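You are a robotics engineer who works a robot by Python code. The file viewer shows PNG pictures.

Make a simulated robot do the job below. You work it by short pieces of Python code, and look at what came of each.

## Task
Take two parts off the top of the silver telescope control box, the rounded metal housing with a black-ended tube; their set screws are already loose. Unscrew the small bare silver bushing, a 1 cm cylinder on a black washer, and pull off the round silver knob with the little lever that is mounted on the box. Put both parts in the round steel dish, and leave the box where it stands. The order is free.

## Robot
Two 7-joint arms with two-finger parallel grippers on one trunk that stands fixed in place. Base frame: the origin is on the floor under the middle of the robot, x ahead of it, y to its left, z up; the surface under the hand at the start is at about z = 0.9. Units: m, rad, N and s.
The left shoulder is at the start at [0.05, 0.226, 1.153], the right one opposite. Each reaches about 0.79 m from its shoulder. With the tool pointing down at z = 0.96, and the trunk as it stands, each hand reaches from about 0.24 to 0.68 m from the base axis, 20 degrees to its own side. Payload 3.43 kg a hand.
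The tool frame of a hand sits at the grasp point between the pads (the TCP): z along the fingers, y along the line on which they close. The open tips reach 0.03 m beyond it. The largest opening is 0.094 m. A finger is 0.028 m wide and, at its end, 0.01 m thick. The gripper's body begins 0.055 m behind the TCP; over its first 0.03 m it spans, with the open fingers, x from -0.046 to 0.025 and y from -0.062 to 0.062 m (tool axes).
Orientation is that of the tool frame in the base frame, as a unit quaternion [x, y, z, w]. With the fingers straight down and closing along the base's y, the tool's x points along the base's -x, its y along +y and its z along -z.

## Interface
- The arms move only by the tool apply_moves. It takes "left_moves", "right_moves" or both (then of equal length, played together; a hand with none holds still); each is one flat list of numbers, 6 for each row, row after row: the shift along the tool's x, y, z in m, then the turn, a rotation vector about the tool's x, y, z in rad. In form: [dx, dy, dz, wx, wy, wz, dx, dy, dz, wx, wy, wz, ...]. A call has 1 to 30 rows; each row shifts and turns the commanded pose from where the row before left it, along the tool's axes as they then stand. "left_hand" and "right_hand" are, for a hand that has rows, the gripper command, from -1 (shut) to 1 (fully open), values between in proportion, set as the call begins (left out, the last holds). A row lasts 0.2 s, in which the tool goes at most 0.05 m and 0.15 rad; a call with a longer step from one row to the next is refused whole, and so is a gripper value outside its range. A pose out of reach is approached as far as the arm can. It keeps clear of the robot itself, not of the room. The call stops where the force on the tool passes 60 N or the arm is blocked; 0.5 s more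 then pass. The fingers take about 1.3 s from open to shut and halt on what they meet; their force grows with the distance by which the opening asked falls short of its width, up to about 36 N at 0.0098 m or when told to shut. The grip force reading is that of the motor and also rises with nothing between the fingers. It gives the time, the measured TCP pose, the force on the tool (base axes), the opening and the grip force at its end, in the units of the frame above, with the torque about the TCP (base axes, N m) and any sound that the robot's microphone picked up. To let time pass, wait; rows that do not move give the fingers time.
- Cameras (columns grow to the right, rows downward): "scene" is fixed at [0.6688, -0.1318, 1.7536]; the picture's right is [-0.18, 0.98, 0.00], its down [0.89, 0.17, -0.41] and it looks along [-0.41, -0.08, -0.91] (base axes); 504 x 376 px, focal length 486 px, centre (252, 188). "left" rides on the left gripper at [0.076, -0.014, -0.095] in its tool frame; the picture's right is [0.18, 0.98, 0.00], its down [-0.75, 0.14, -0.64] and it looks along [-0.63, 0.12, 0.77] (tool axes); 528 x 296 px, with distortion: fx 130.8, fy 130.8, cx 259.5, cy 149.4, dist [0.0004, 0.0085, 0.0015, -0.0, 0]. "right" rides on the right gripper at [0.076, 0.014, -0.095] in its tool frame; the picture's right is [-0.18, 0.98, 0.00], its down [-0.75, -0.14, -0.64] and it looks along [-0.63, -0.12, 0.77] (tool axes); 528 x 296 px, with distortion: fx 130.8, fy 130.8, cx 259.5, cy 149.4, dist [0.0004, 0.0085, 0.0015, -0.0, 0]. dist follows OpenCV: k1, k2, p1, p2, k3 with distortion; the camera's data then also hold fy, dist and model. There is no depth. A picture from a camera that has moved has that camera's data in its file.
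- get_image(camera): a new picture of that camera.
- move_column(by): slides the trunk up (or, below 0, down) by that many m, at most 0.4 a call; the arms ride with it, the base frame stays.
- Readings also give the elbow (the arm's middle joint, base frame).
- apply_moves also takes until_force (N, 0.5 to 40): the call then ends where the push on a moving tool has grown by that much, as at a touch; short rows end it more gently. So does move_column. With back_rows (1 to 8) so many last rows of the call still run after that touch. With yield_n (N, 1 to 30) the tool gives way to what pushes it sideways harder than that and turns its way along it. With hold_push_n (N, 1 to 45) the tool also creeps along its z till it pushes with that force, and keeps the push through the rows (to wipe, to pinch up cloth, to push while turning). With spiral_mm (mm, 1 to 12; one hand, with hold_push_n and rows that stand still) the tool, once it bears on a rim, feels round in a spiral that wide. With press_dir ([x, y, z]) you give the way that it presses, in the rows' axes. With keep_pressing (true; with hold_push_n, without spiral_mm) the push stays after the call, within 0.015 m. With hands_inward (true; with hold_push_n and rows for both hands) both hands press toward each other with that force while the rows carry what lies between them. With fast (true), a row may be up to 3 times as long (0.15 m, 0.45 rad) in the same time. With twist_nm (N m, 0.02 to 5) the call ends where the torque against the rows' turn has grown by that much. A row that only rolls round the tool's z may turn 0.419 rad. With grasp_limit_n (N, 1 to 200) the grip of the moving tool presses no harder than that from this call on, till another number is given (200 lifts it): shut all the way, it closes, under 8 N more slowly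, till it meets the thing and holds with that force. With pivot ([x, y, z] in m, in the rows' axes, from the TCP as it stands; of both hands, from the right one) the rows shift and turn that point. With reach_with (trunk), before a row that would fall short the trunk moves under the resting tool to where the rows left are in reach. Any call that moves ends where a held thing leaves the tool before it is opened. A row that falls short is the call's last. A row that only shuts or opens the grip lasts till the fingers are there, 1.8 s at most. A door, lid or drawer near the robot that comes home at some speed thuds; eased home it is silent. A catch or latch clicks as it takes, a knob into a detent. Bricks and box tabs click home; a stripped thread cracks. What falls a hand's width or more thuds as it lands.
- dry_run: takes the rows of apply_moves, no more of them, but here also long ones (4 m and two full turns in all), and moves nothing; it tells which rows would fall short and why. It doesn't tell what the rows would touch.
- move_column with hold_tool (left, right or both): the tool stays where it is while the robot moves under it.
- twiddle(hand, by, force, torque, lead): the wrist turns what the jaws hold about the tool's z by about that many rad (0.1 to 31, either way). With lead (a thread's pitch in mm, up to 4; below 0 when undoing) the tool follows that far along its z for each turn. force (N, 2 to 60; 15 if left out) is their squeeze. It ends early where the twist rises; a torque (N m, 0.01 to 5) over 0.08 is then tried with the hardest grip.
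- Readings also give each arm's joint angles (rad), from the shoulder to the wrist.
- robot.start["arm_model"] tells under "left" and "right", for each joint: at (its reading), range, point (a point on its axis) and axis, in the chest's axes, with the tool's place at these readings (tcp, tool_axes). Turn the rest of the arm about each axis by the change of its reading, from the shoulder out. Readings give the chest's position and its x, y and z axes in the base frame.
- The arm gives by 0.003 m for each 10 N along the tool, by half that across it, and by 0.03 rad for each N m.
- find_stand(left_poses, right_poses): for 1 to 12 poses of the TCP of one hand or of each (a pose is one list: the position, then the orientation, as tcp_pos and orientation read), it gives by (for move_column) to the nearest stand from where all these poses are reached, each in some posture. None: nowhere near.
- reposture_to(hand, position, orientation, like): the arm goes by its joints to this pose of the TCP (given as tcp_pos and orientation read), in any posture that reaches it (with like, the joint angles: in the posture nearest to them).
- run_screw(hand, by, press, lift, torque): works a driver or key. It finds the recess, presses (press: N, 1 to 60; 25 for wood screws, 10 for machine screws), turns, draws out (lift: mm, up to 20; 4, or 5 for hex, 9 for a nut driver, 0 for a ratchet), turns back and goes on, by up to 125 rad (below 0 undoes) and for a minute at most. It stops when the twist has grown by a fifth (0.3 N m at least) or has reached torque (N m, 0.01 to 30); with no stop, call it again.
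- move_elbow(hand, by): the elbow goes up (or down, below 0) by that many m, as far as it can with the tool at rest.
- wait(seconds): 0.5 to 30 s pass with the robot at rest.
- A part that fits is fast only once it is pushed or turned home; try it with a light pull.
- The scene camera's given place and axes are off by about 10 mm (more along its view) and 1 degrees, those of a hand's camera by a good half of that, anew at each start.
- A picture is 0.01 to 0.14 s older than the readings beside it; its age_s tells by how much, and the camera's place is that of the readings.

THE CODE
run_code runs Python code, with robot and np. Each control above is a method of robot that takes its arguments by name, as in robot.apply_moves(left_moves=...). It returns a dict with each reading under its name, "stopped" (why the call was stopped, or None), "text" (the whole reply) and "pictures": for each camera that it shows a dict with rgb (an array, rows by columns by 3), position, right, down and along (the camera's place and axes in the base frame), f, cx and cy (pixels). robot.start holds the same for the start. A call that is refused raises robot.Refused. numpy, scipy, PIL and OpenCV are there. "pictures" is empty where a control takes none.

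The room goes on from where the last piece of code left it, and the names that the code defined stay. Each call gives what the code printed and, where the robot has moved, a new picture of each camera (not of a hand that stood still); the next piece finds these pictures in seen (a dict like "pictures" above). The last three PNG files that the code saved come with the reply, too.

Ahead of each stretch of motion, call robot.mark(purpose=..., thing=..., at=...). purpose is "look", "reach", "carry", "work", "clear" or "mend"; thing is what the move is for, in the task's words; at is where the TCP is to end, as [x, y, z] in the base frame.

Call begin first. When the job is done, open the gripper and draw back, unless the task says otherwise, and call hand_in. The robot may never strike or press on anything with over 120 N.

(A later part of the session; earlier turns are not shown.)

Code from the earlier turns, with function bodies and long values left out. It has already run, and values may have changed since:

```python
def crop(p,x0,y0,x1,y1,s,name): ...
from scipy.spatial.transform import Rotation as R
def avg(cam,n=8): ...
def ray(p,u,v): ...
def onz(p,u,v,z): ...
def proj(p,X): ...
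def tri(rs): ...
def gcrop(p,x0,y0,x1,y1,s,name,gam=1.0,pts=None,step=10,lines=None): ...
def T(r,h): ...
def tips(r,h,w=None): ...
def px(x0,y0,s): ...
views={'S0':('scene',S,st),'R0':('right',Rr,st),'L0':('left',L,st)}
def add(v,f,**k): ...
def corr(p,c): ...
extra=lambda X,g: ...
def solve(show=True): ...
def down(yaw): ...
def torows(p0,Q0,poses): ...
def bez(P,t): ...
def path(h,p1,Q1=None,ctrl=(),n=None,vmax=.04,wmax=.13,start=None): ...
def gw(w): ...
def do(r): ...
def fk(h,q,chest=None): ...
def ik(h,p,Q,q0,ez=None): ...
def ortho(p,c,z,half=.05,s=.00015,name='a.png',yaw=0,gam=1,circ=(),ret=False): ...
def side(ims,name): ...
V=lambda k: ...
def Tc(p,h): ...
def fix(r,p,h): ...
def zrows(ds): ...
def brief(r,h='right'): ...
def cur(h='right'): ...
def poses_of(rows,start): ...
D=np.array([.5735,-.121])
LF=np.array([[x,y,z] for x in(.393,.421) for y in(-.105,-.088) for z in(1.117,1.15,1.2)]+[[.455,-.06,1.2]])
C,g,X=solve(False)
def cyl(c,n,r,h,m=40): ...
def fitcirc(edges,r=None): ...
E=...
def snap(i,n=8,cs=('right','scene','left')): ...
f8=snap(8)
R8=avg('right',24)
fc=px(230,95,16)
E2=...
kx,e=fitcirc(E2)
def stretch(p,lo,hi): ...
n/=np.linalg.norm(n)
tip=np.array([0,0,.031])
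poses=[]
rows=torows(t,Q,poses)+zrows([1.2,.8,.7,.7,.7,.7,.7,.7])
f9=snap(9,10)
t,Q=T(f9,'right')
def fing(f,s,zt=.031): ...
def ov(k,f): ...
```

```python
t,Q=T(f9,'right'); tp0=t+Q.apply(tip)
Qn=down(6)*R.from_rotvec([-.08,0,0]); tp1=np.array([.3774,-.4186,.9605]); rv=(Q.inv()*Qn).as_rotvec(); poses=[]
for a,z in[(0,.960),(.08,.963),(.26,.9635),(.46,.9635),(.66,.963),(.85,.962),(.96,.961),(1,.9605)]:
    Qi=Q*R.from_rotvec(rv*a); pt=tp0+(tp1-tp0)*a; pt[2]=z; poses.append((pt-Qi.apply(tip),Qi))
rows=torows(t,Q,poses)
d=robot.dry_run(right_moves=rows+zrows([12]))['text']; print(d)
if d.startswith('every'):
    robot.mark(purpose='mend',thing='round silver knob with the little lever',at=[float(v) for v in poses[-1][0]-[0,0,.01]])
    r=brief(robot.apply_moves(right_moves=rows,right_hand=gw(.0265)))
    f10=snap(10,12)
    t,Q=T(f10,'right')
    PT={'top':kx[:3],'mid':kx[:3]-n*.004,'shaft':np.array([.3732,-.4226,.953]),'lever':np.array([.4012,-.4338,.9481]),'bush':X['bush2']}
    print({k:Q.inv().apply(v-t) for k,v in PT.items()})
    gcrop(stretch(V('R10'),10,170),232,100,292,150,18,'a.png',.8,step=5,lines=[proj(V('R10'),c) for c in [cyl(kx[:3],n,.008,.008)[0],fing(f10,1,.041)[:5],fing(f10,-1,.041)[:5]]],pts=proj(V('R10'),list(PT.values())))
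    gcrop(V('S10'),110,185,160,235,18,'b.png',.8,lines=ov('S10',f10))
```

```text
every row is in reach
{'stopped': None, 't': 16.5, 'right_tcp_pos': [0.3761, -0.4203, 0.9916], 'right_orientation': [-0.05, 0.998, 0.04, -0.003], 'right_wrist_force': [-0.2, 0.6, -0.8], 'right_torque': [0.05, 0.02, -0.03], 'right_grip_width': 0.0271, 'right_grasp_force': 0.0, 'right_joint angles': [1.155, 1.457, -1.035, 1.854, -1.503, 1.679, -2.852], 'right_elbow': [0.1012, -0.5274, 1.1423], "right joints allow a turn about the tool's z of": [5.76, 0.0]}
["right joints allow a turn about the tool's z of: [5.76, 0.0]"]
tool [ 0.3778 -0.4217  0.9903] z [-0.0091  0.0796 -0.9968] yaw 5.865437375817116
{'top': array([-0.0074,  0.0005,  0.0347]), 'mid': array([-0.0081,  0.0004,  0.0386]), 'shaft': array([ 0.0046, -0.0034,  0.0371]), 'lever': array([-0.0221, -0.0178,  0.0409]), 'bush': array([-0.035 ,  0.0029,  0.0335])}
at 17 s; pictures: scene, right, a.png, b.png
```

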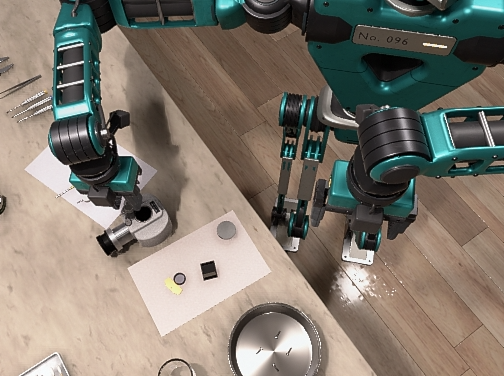

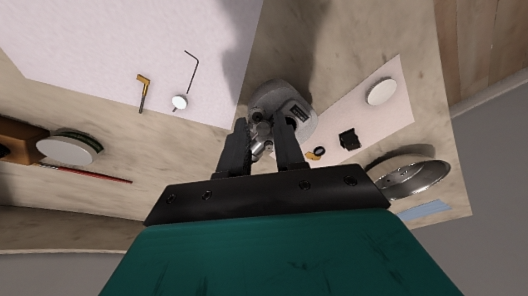

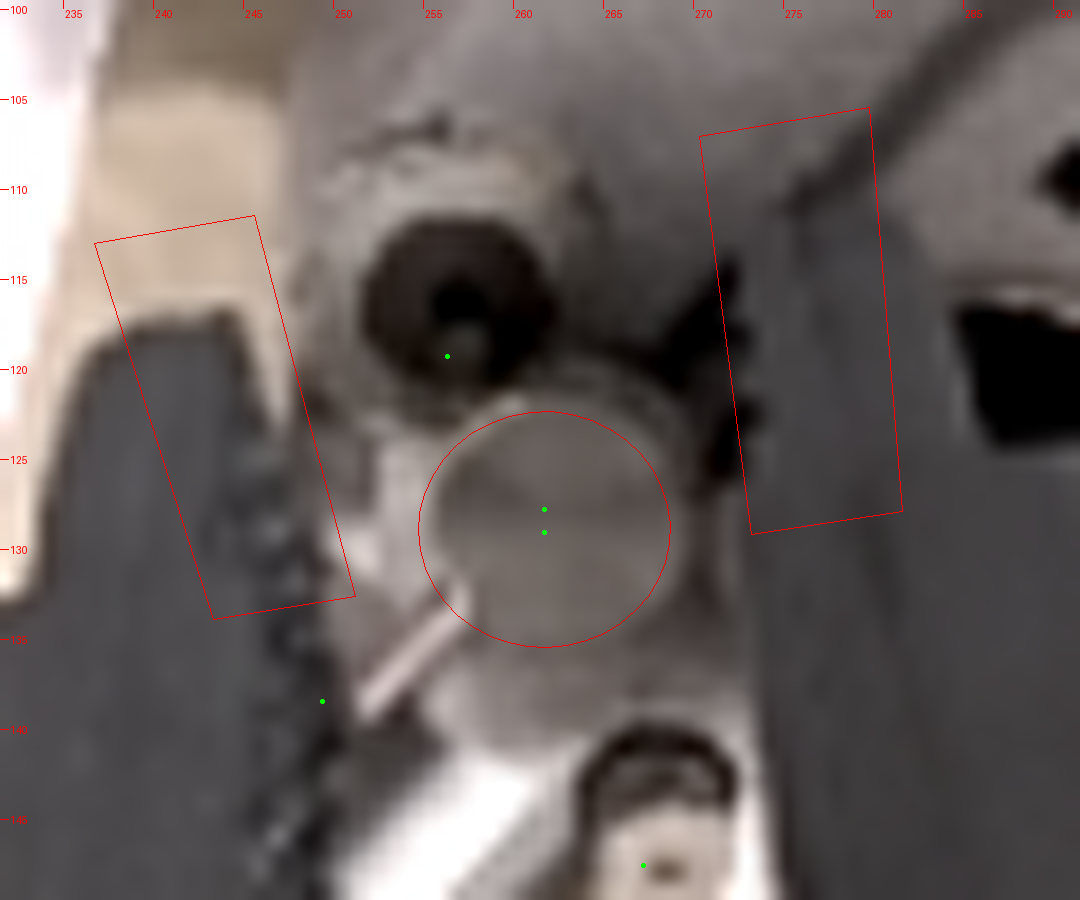

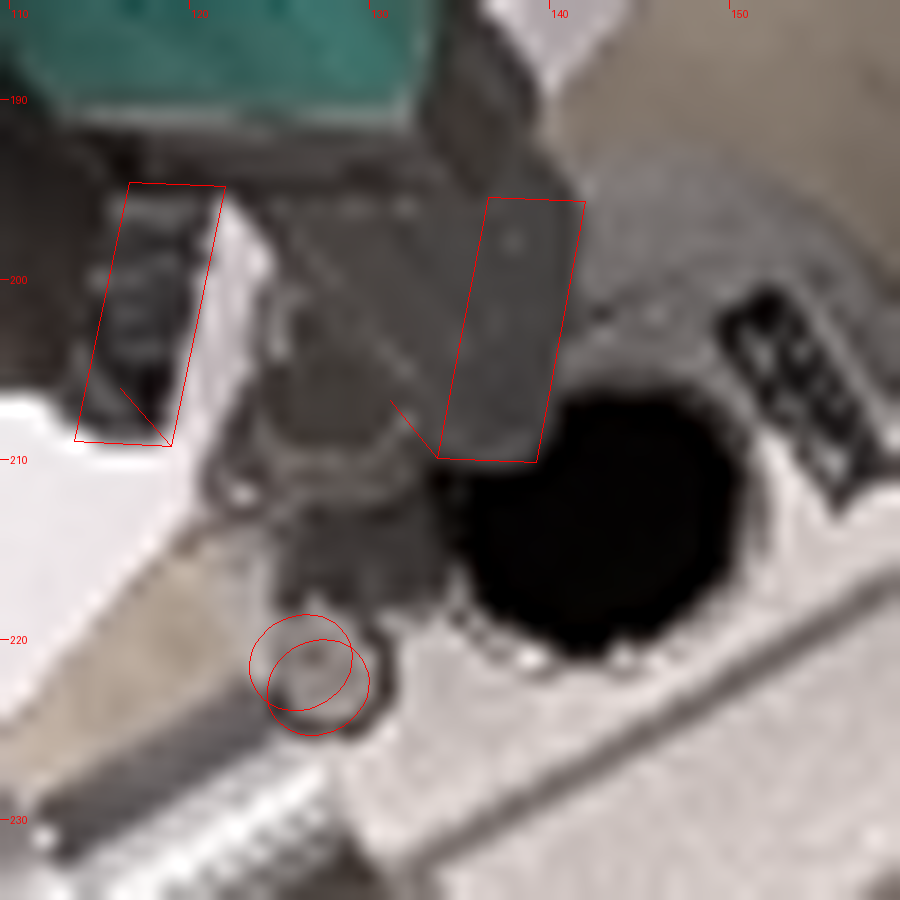

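```python
rows=[-.0005,.0004,.002,0,0,0, -.0004,.0004,.0025,0,0,0]+zrows([2,1.3,.8,.7,.7,.7,.7,.6])
r=brief(robot.apply_moves(right_moves=rows,right_hand=gw(.0235),until_force=3))
f11=snap(11,10)
t,Q=T(f11,'right'); print({k:Q.inv().apply(v-t) for k,v in PT.items()})
gcrop(stretch(V('R11'),10,170),232,100,292,150,18,'a.png',.8,step=5,lines=[proj(V('R11'),c) for c in [cyl(kx[:3],n,.008,.008)[0],fing(f11,1)[:5],fing(f11,-1)[:5]]],pts=proj(V('R11'),list(PT.values())))
gcrop(V('L11'),0,0,60,55,16,'b.png',.8,step=5)
```

```text
{'stopped': None, 't': 18.7, 'right_tcp_pos': [0.3784, -0.4178, 0.9818], 'right_orientation': [-0.052, 0.998, 0.04, -0.001], 'right_wrist_force': [-0.1, -0.6, 1.7], 'right_torque': [0.07, 0.05, -0.02], 'right_grip_width': 0.0242, 'right_grasp_force': 0.1, 'right_joint angles': [1.136, 1.456, -1.045, 1.859, -1.515, 1.649, -2.85], 'right_elbow': [0.101, -0.5257, 1.1409], "right joints allow a turn about the tool's z of": [5.76, 0.0]}
["right joints allow a turn about the tool's z of: [5.76, 0.0]"]
tool [ 0.3781 -0.4192  0.9793] z [-0.0074  0.0779 -0.9969] yaw 5.954357171952218
{'top': array([-0.0068, -0.001 ,  0.0236]), 'mid': array([-0.0075, -0.001 ,  0.0275]), 'shaft': array([ 0.0052, -0.0049,  0.026 ]), 'lever': array([-0.0215, -0.0193,  0.0298]), 'bush': array([-0.0344,  0.0013,  0.0225])}
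at 19 s; pictures: scene, right, a.png, b.png
```

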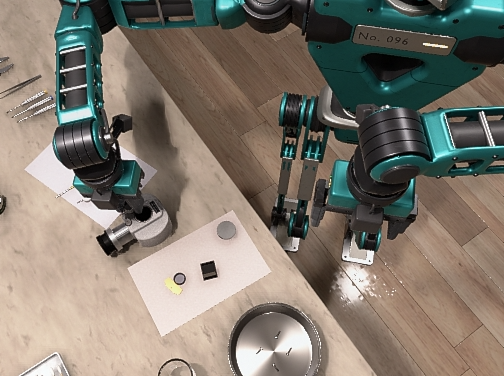

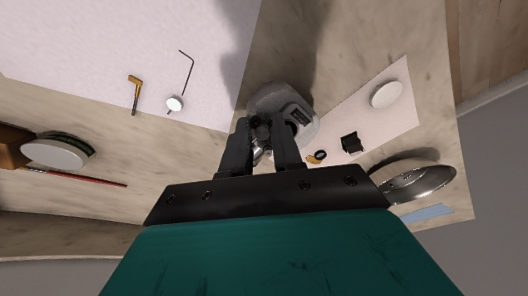

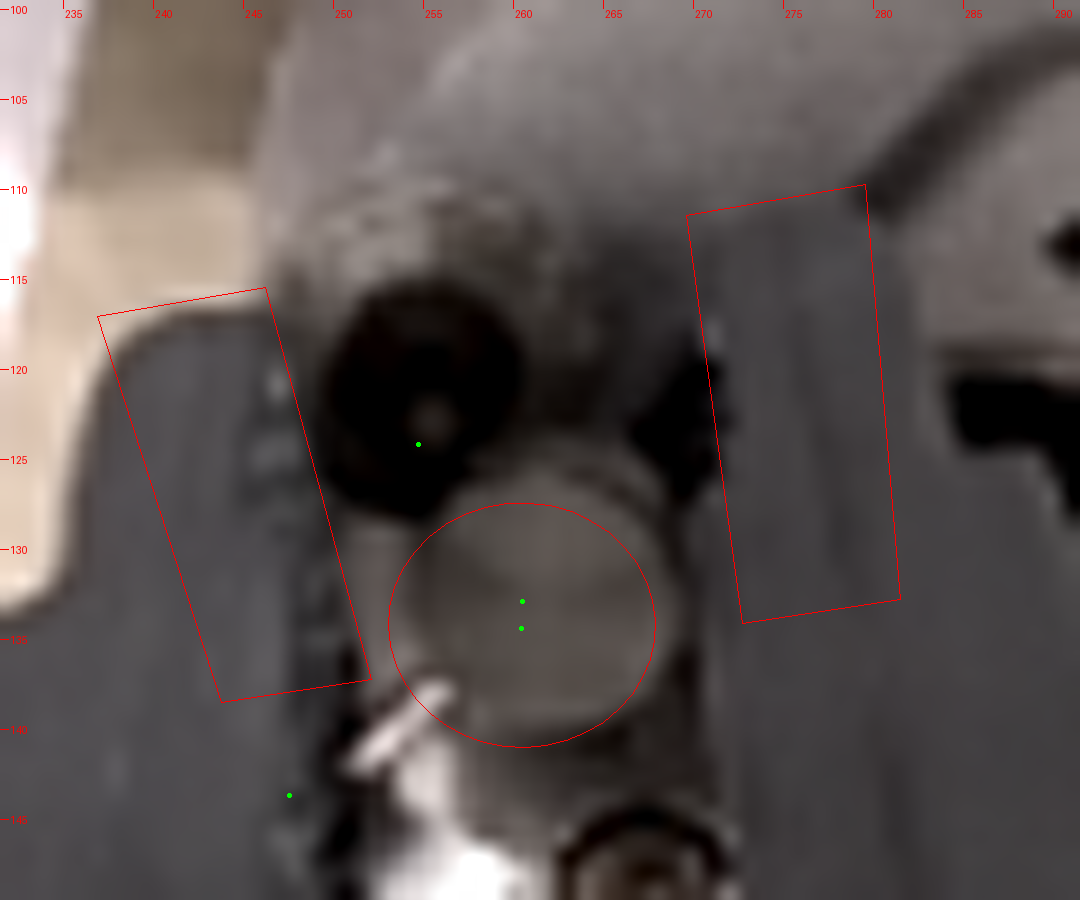

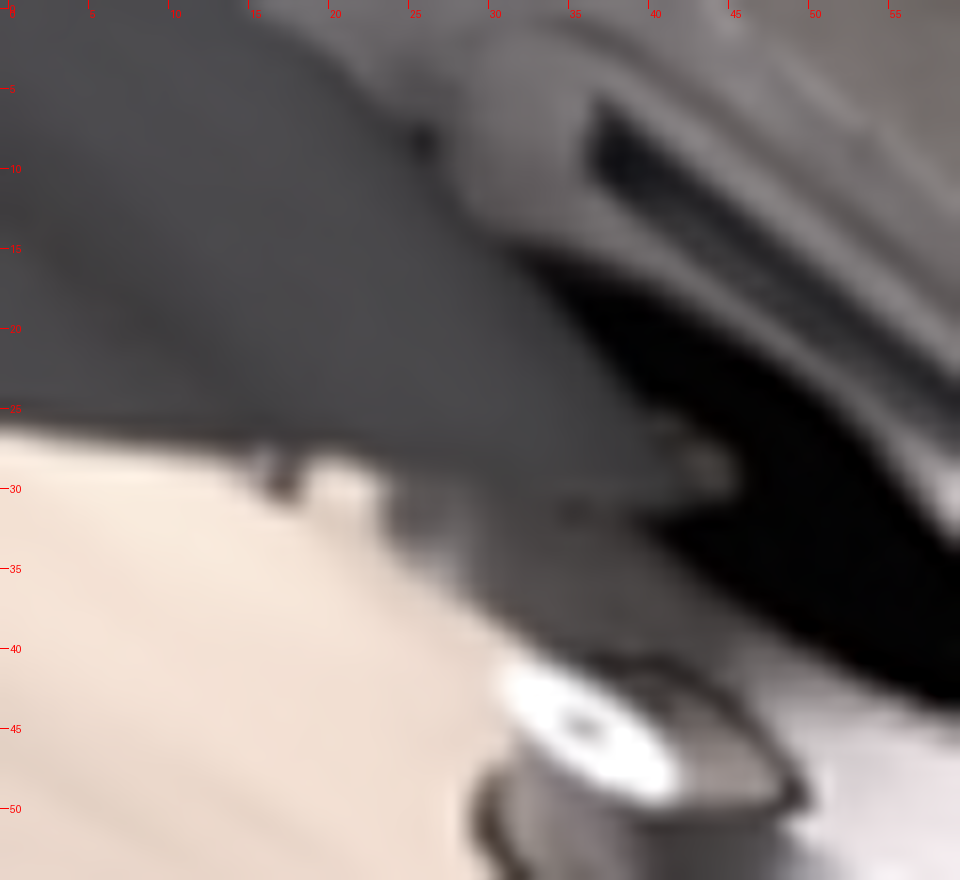

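```python
r=brief(robot.apply_moves(right_moves=zrows([-.5,0,0]),right_hand=-1,grasp_limit_n=13))
f12=snap(12,10)
gcrop(stretch(V('R12'),10,170),232,100,292,150,18,'a.png',.8,step=5,lines=[proj(V('R12'),c) for c in [fing(f12,1)[:5],fing(f12,-1)[:5]]])
gcrop(V('L12'),0,0,60,55,16,'b.png',.8,step=5)
gcrop(V('S12'),110,185,160,235,18,'c.png',.8)
```

```text
{'stopped': None, 't': 20.3, 'right_tcp_pos': [0.3777, -0.4173, 0.9808], 'right_orientation': [-0.052, 0.998, 0.043, 0.001], 'right_wrist_force': [0.4, 0.3, 2.8], 'right_mean force': [-0.11, -0.22, 2.89], 'right_torque': [0.05, -0.02, -0.02], 'right_grip_width': 0.0167, 'right_grasp_force': 11.0, 'right_joint angles': [1.134, 1.459, -1.045, 1.862, -1.51, 1.642, -2.85], 'right_elbow': [0.1002, -0.5264, 1.1403], "right joints allow a turn about the tool's z of": [5.76, 0.0]}
["right joints allow a turn about the tool's z of: [5.76, 0.0]"]
tool [ 0.3781 -0.4188  0.9807] z [-0.0033  0.0847 -0.9964] yaw 6.002835839182926
at 20 s; pictures: scene, right, a.png, b.png, c.png
```

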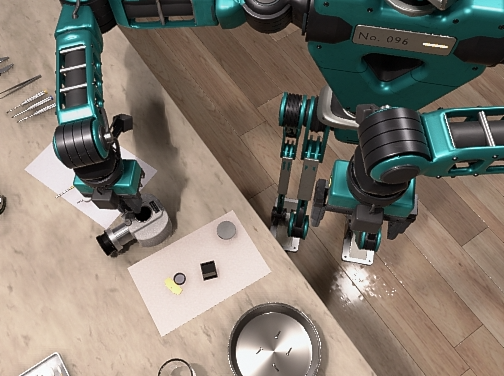

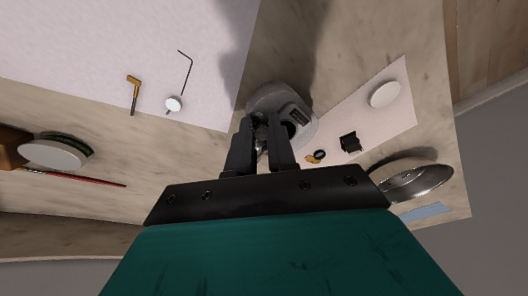

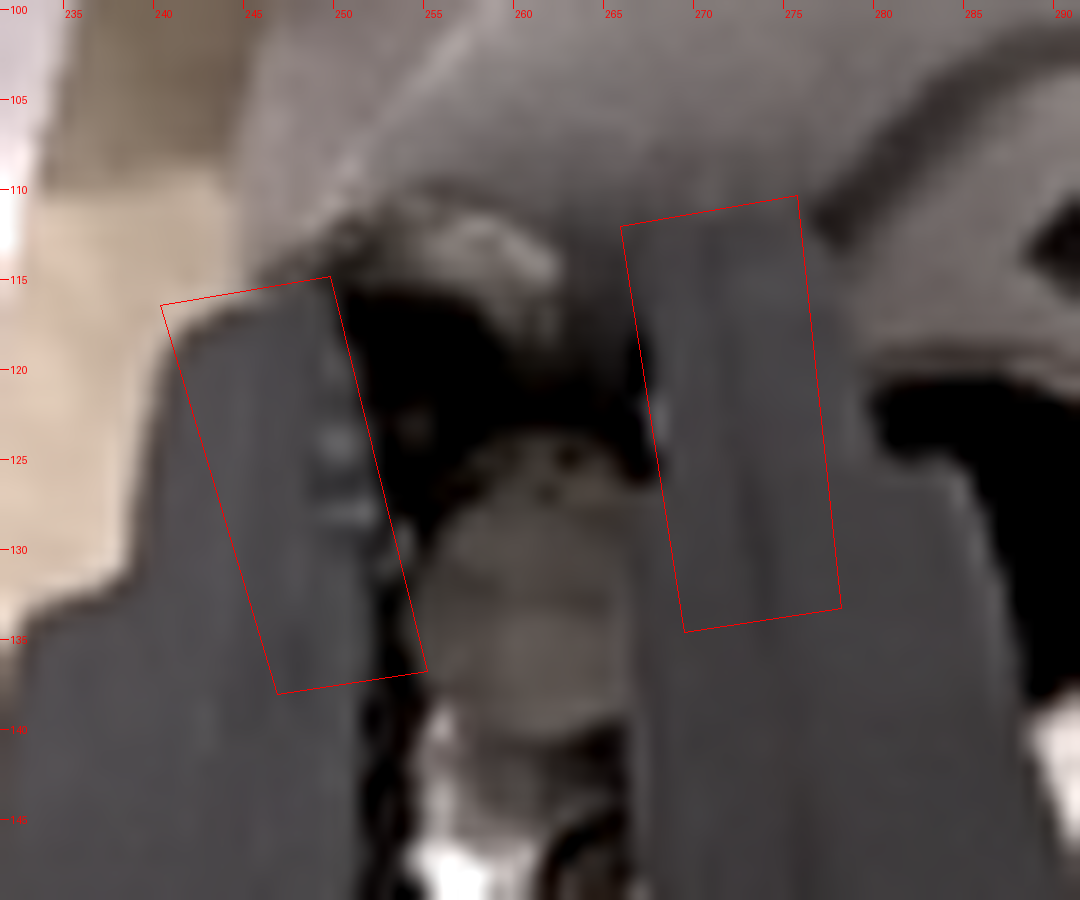

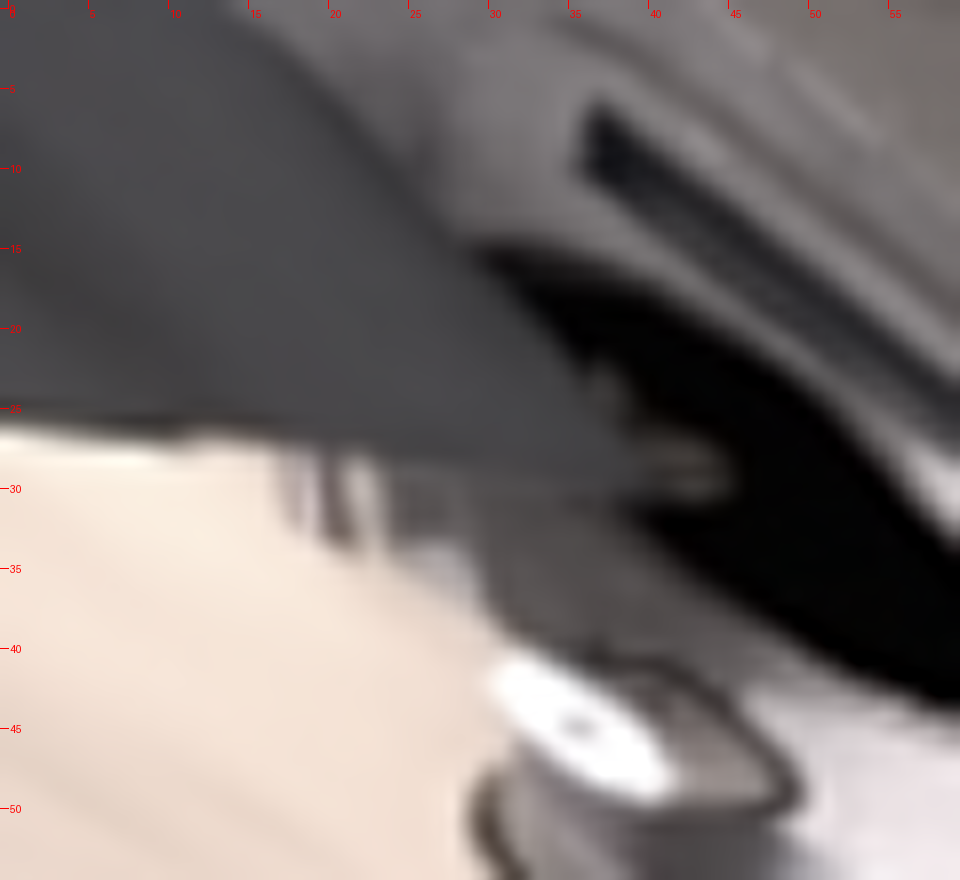

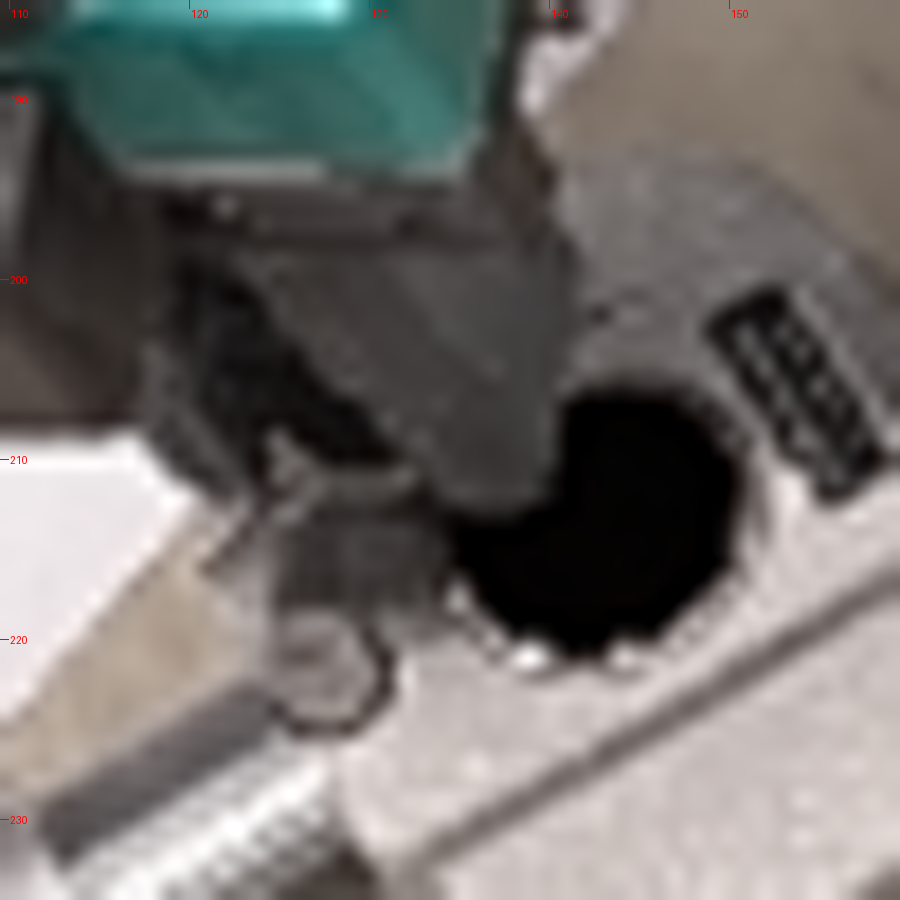

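```python
c0=cur(); poses=[(c0[0]+[0,0,dz],c0[1]) for dz in(.002,.007,.014)]
up=torows(*c0,poses); c1=poses[-1]
D1=np.array([.5705,-.121])
rows=up+path('right',[*D1,.955],down(-4),ctrl=[[c1[0][0]+.01,c1[0][1],1.02],[.56,-.39,1.0],[*D1,1.035]],start=c1,vmax=.04)
mn=1
for p,Q in poses_of(rows,c0):
    H=p+Q.apply([[.076,.014,-.095],[.11,.02,-.12],[.1,.04,-.11],[.1,-.005,-.11],[.09,.014,-.135]])
    dd=np.min(np.linalg.norm(H[:,None]-LF[None],axis=2)); mn=min(mn,dd); print(p,round(np.linalg.norm(p[:2]-D),3),round(dd,3))
d=robot.dry_run(right_moves=rows+zrows([15]))['text']; print(d)
if d.startswith('every') and mn>.05:
    robot.mark(purpose='carry',thing='round silver knob with the little lever',at=[.5705,-.121,.942])
    r=brief(robot.apply_moves(right_moves=rows))
    f13=snap(13,10)
    gcrop(V('R13'),190,60,340,180,7,'a.png',.8,pts=proj(V('R13'),[X['dish']]))
    gcrop(V('S13'),95,185,180,260,12,'b.png',1.5)
```

```text
[ 0.3781 -0.4188  0.9827] 0.356 0.318
[ 0.3781 -0.4188  0.9877] 0.356 0.317
[ 0.3781 -0.4188  0.9947] 0.356 0.317
[ 0.388  -0.417   1.0017] 0.349 0.311
[ 0.4065 -0.4105  1.0057] 0.334 0.297
[ 0.4295 -0.3982  1.0081] 0.312 0.277
[ 0.4544 -0.3797  1.0096] 0.285 0.252
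[ 0.4791 -0.3552  1.0104] 0.253 0.222
[ 0.5019 -0.3257  1.0107] 0.217 0.19
[ 0.5217 -0.2927  1.0102] 0.179 0.154
[ 0.5379 -0.2579  1.0087] 0.141 0.118
[ 0.5506 -0.223   1.0058] 0.105 0.085
[ 0.5597 -0.1898  1.0009] 0.07 0.06
[ 0.5658 -0.1603  0.9933] 0.04 0.048
[ 0.5691 -0.1369  0.982 ] 0.017 0.043
[ 0.5703 -0.1237  0.9673] 0.004 0.051
[ 0.5705 -0.121   0.955 ] 0.003 0.059
every row is in reach
at 20 s; pictures: scene
```

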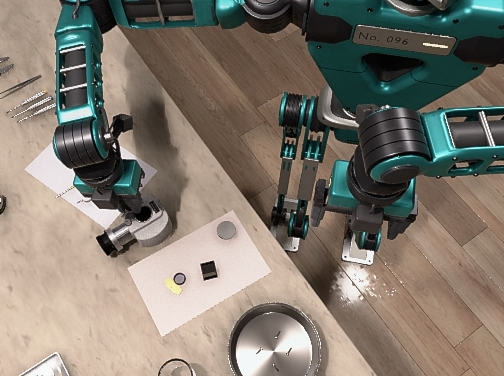

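```python
robot.mark(purpose='carry',thing='round silver knob with the little lever',at=[.5705,-.121,.942])
r=brief(robot.apply_moves(right_moves=rows))
f13=snap(13,12)
gcrop(V('R13'),190,60,340,180,7,'a.png',.8,pts=proj(V('R13'),[X['dish']]))
gcrop(V('S13'),95,185,180,260,12,'b.png',1.5)
gcrop(V('L13'),0,0,100,90,10,'c.png',1.3)
```

```text
{'stopped': None, 't': 24.2, 'right_tcp_pos': [0.5706, -0.1194, 0.9528], 'right_orientation': [0.036, 0.999, -0.003, 0.0], 'right_wrist_force': [-0.7, 0.0, 0.2], 'right_torque': [-0.02, 0.03, 0.0], 'right_grip_width': 0.0167, 'right_grasp_force': 10.8, 'right_joint angles': [1.407, 0.316, -1.297, 1.093, -1.817, 1.696, -2.33], 'right_elbow': [0.3419, -0.3013, 1.1106], "right joints allow a turn about the tool's z of": [5.411, -0.698]}
["right joints allow a turn about the tool's z of: [5.411, -0.698]"]
tool [ 0.5709 -0.1199  0.9517] z [ 0.0003 -0.0054 -1.    ] yaw -4.050049973829619
at 24 s; pictures: scene, right, a.png, b.png, c.png
```

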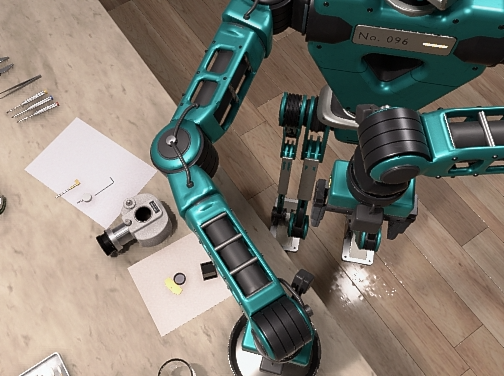

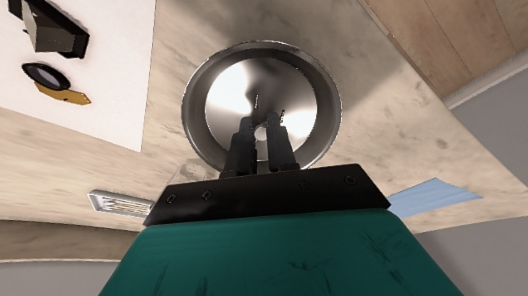

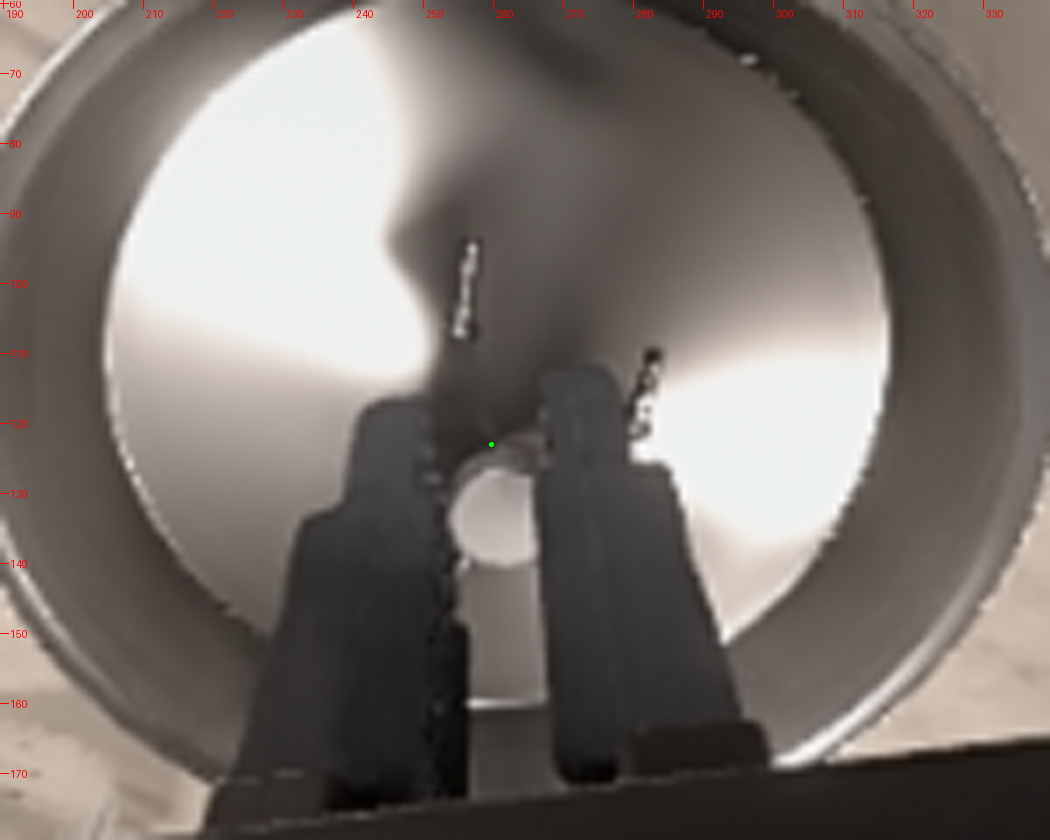

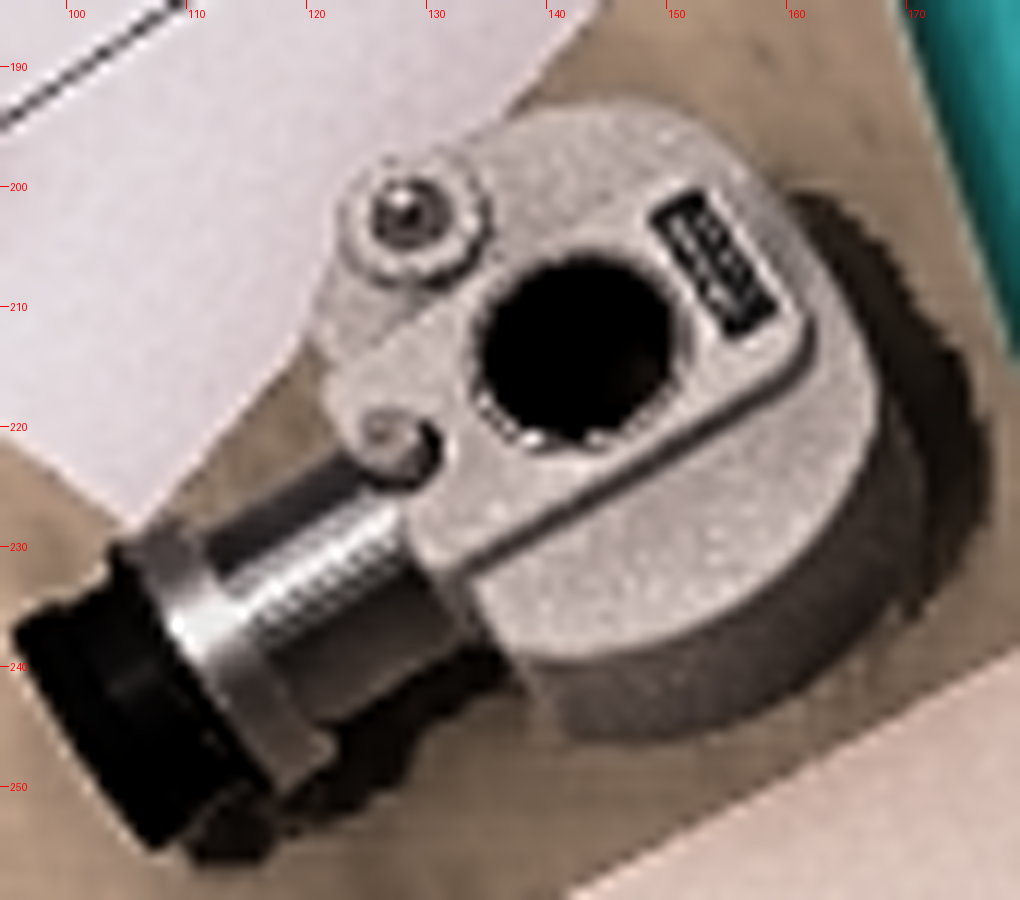

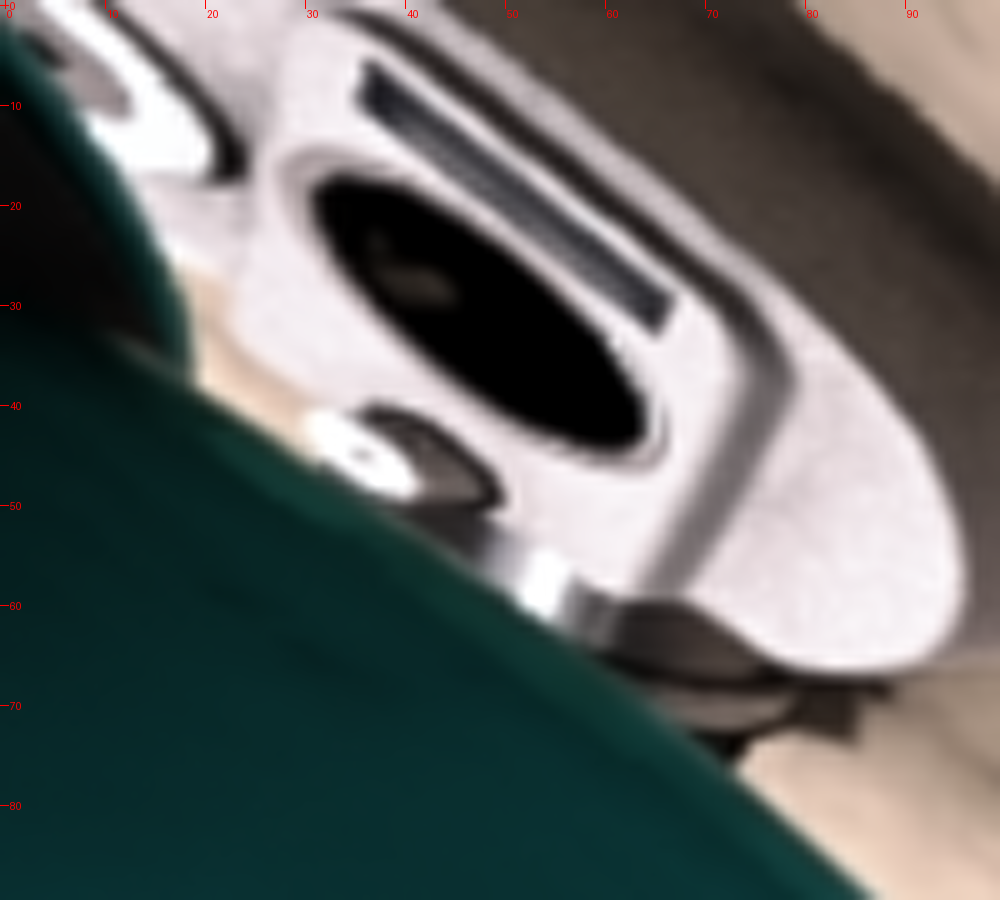

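```python
r=brief(robot.apply_moves(right_moves=zrows([3,2.5,1.5,1,1,1,1,1,1,1,1,1]),until_force=2.5))
f14=snap(14,6,('right',))
gcrop(V('R14'),220,85,310,165,10,'a.png',.8)
add('R10',px(232,100,18),bush2=(666,871))
add('S13',px(95,185,12),bush3=(382,437)); add('L13',px(0,0,10),bush3=(361,455))
C,g,X=solve(False); print(C,g,{k:X[k] for k in('bush','bush2','bush3')})
for k,uv in[('R10',px(232,100,18)(666,871)),('R6',px(225,65,9)(606,672)),('R7',px(165,88,20)(874,753)),('L7',px(0,0,18)(658,817)),('L13',px(0,0,10)(361,455))]: print(k,onz(V(k),*uv,.9575))
```

```text
{'stopped': "stopped in row 4 (right hand): the force on the tool changed by as much as was asked; the commanded pose now lies on the row's line, as far along as the tool got", 't': 25.5, 'right_tcp_pos': [0.5711, -0.1205, 0.9477], 'right_orientation': [0.035, 0.999, -0.003, 0.0], 'right_wrist_force': [-0.5, -0.2, 0.6], 'right_torque': [-0.07, -0.02, 0.02], 'right_grip_width': 0.0167, 'right_grasp_force': 10.5, 'right_joint angles': [1.401, 0.316, -1.3, 1.091, -1.82, 1.688, -2.332], 'right_elbow': [0.3388, -0.3017, 1.1076], "right joints allow a turn about the tool's z of": [5.411, -0.698]}
["right joints allow a turn about the tool's z of: [5.411, -0.698]", "stopped in row 4 (right hand): the force on the tool changed by as much as was asked; the commanded pose now lies on the row's line, as far along as the tool got"]
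tool [ 0.5708 -0.1205  0.947 ] z [ 0.0007 -0.0041 -1.    ] yaw -4.044478258406081
{'scene': array([-0.0044, -0.0063, -0.0023, -0.0019, -0.0041,  0.0026]), 'right': array([-0.0022,  0.0016,  0.003 , -0.0191,  0.0091,  0.0001]), 'left': array([-0.0033, -0.0066, -0.0019, -0.0023,  0.0009, -0.0097])} [0.9001 0.0136] {'bush': array([ 0.4109, -0.4114,  0.9581]), 'bush2': array([ 0.4117, -0.4117,  0.9582]), 'bush3': array([ 0.4117, -0.4118,  0.9584])}
R10 [ 0.4125 -0.4111  0.9575]
R6 [ 0.4114 -0.4124  0.9575]
R7 [ 0.4122 -0.4127  0.9575]
L7 [ 0.4118 -0.4125  0.9575]
L13 [ 0.412  -0.413   0.9575]
at 26 s; pictures: scene, right, a.png
```

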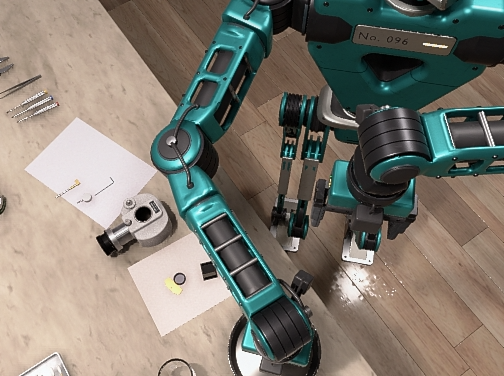

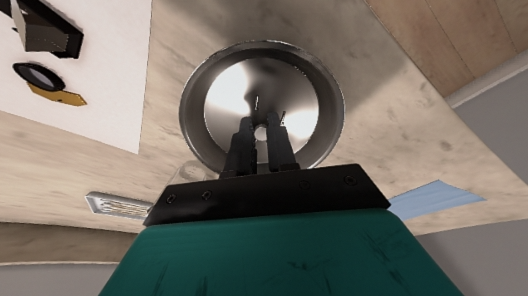

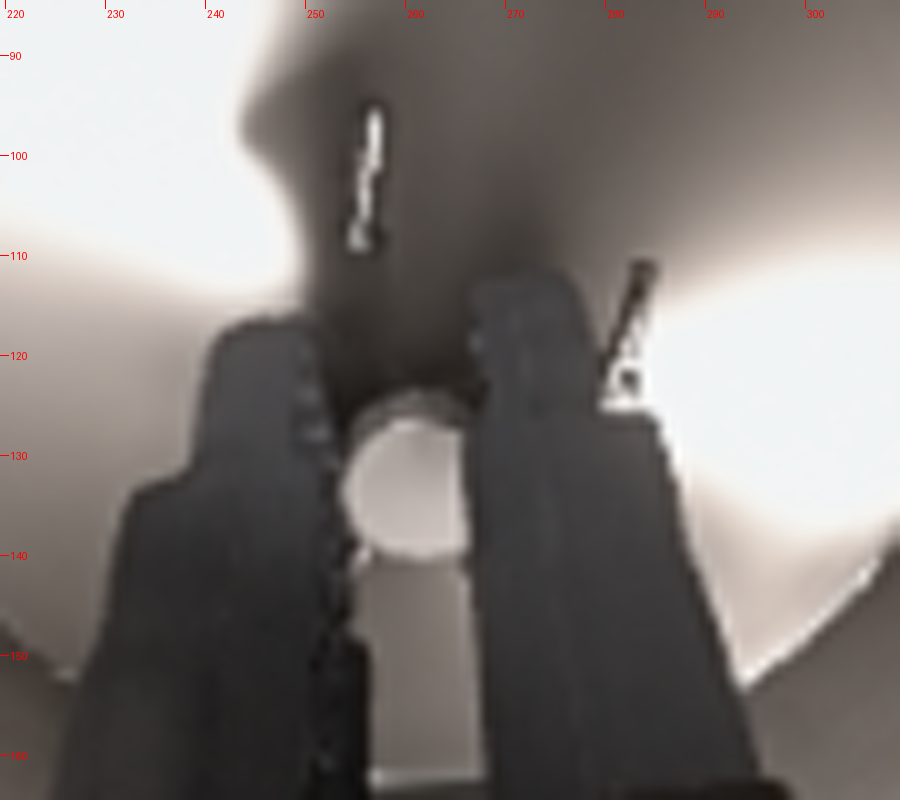

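```python
fl=[tri([ray(V('S0'),*px(130,190,5)(731,738)),ray(V('R14'),*px(220,85,10)(364,240))]),tri([ray(V('S0'),*px(130,190,5)(806,789)),ray(V('R14'),*px(220,85,10)(646,262))])]
print(fl)
c0=cur(); poses=[(c0[0]+[0,0,dz],c0[1]) for dz in(0,0,.004,.014)]
up=torows(*c0,poses); c1=poses[-1]
B=np.array([.4119,-.4120])
rows=up+path('right',[*B,.998],down(-85),ctrl=[[*c1[0][:2],1.04],[.55,-.32,1.03],[*B,1.04]],start=c1,vmax=.042,wmax=.14)
mn=1
for p,Q in poses_of(rows,c0):
    H=p+Q.apply([[.076,.014,-.095],[.11,.02,-.12],[.1,.04,-.11],[.1,-.005,-.11],[.09,.014,-.135]])
    dd=np.min(np.linalg.norm(H[:,None]-LF[None],axis=2)); mn=min(mn,dd); print(p,round(np.linalg.norm(p[:2]-D),3),round(dd,3))
d=robot.dry_run(right_moves=rows+zrows([15]))['text']; print(d)
if d.startswith('every') and mn>.04:
    robot.mark(purpose='clear',thing='round silver knob with the little lever',at=[float(v) for v in c1[0]])
    r=brief(robot.apply_moves(right_moves=up,right_hand=gw(.022)))
    f15=snap(15,4,('right',)); gcrop(V('R15'),220,85,310,165,10,'c.png',.8)
    robot.mark(purpose='reach',thing='small bare silver bushing',at=[.4119,-.412,.983])
    r=brief(robot.apply_moves(right_moves=rows[len(up):]))
    f16=snap(16,12)
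    gcrop(V('R16'),228,95,298,150,16,'a.png',.7,step=5,pts=proj(V('R16'),[X['bush3']]),lines=[proj(V('R16'),c) for c in [fing(f16,1)[:5],fing(f16,-1)[:5]]])
    gcrop(V('S16'),220,295,330,376,9,'b.png',1)
```

```text
[(array([ 0.5519, -0.1211,  0.9138]), [np.float64(0.0006479673662701704), np.float64(0.0006479673662700945)]), (array([ 0.5629, -0.0937,  0.911 ]), [np.float64(0.0007865409783612364), np.float64(0.0007865409783612227)])]
[ 0.5708 -0.1205  0.947 ] 0.003 0.065
[ 0.5708 -0.1205  0.947 ] 0.003 0.065
[ 0.5708 -0.1205  0.951 ] 0.003 0.062
[ 0.5708 -0.1205  0.961 ] 0.003 0.055
[ 0.5706 -0.1223  0.9728] 0.003 0.049
[ 0.569  -0.1321  0.9886] 0.012 0.045
[ 0.565  -0.1517  1.0026] 0.032 0.044
[ 0.5581 -0.1781  1.013 ] 0.059 0.047
[ 0.5483 -0.2083  1.0202] 0.091 0.053
[ 0.5356 -0.2405  1.0251] 0.125 0.066
[ 0.5203 -0.2731  1.028 ] 0.161 0.084
[ 0.5029 -0.3047  1.0292] 0.197 0.105
[ 0.4839 -0.334   1.0289] 0.231 0.126
[ 0.4643 -0.3601  1.027 ] 0.263 0.147
[ 0.4453 -0.3819  1.0234] 0.291 0.166
[ 0.4283 -0.3986  1.0176] 0.313 0.182
[ 0.4158 -0.4092  1.0085] 0.328 0.193
[ 0.4119 -0.412   0.998 ] 0.333 0.196
every row is in reach
{'stopped': None, 't': 26.9, 'right_tcp_pos': [0.5725, -0.1202, 0.9629], 'right_orientation': [0.035, 0.999, -0.002, 0.0], 'right_wrist_force': [-0.5, -1.0, -0.4], 'right_torque': [-0.01, 0.01, -0.01], 'right_grip_width': 0.0224, 'right_grasp_force': 0.0, 'right_joint angles': [1.424, 0.314, -1.292, 1.089, -1.808, 1.712, -2.332], 'right_elbow': [0.3411, -0.3008, 1.1155], "right joints allow a turn about the tool's z of": [5.411, -0.524]}
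["right joints allow a turn about the tool's z of: [5.411, -0.524]"]
tool [ 0.5721 -0.1216  0.9614] z [ 0.0008 -0.0035 -1.    ] yaw -4.034304633571037
{'stopped': None, 't': 30.2, 'right_tcp_pos': [0.4109, -0.4127, 0.9992], 'right_orientation': [0.676, 0.737, -0.001, 0.0], 'right_wrist_force': [0.4, -0.6, 0.4], 'right_torque': [-0.03, 0.01, -0.01], 'right_grip_width': 0.0224, 'right_grasp_force': 0.0, 'right_joint angles': [1.403, 1.333, -1.264, 1.777, -1.58, 1.723, -1.222], 'right_elbow': [0.1426, -0.5138, 1.146], "right joints allow a turn about the tool's z of": [4.189, -1.745]}
["right joints allow a turn about the tool's z of: [4.189, -1.745]"]
tool [ 0.4113 -0.4129  0.9978] z [-0.0031 -0.0011 -1.    ] yaw -84.97756463640548
at 30 s; pictures: scene, right, c.png, a.png, b.png
```

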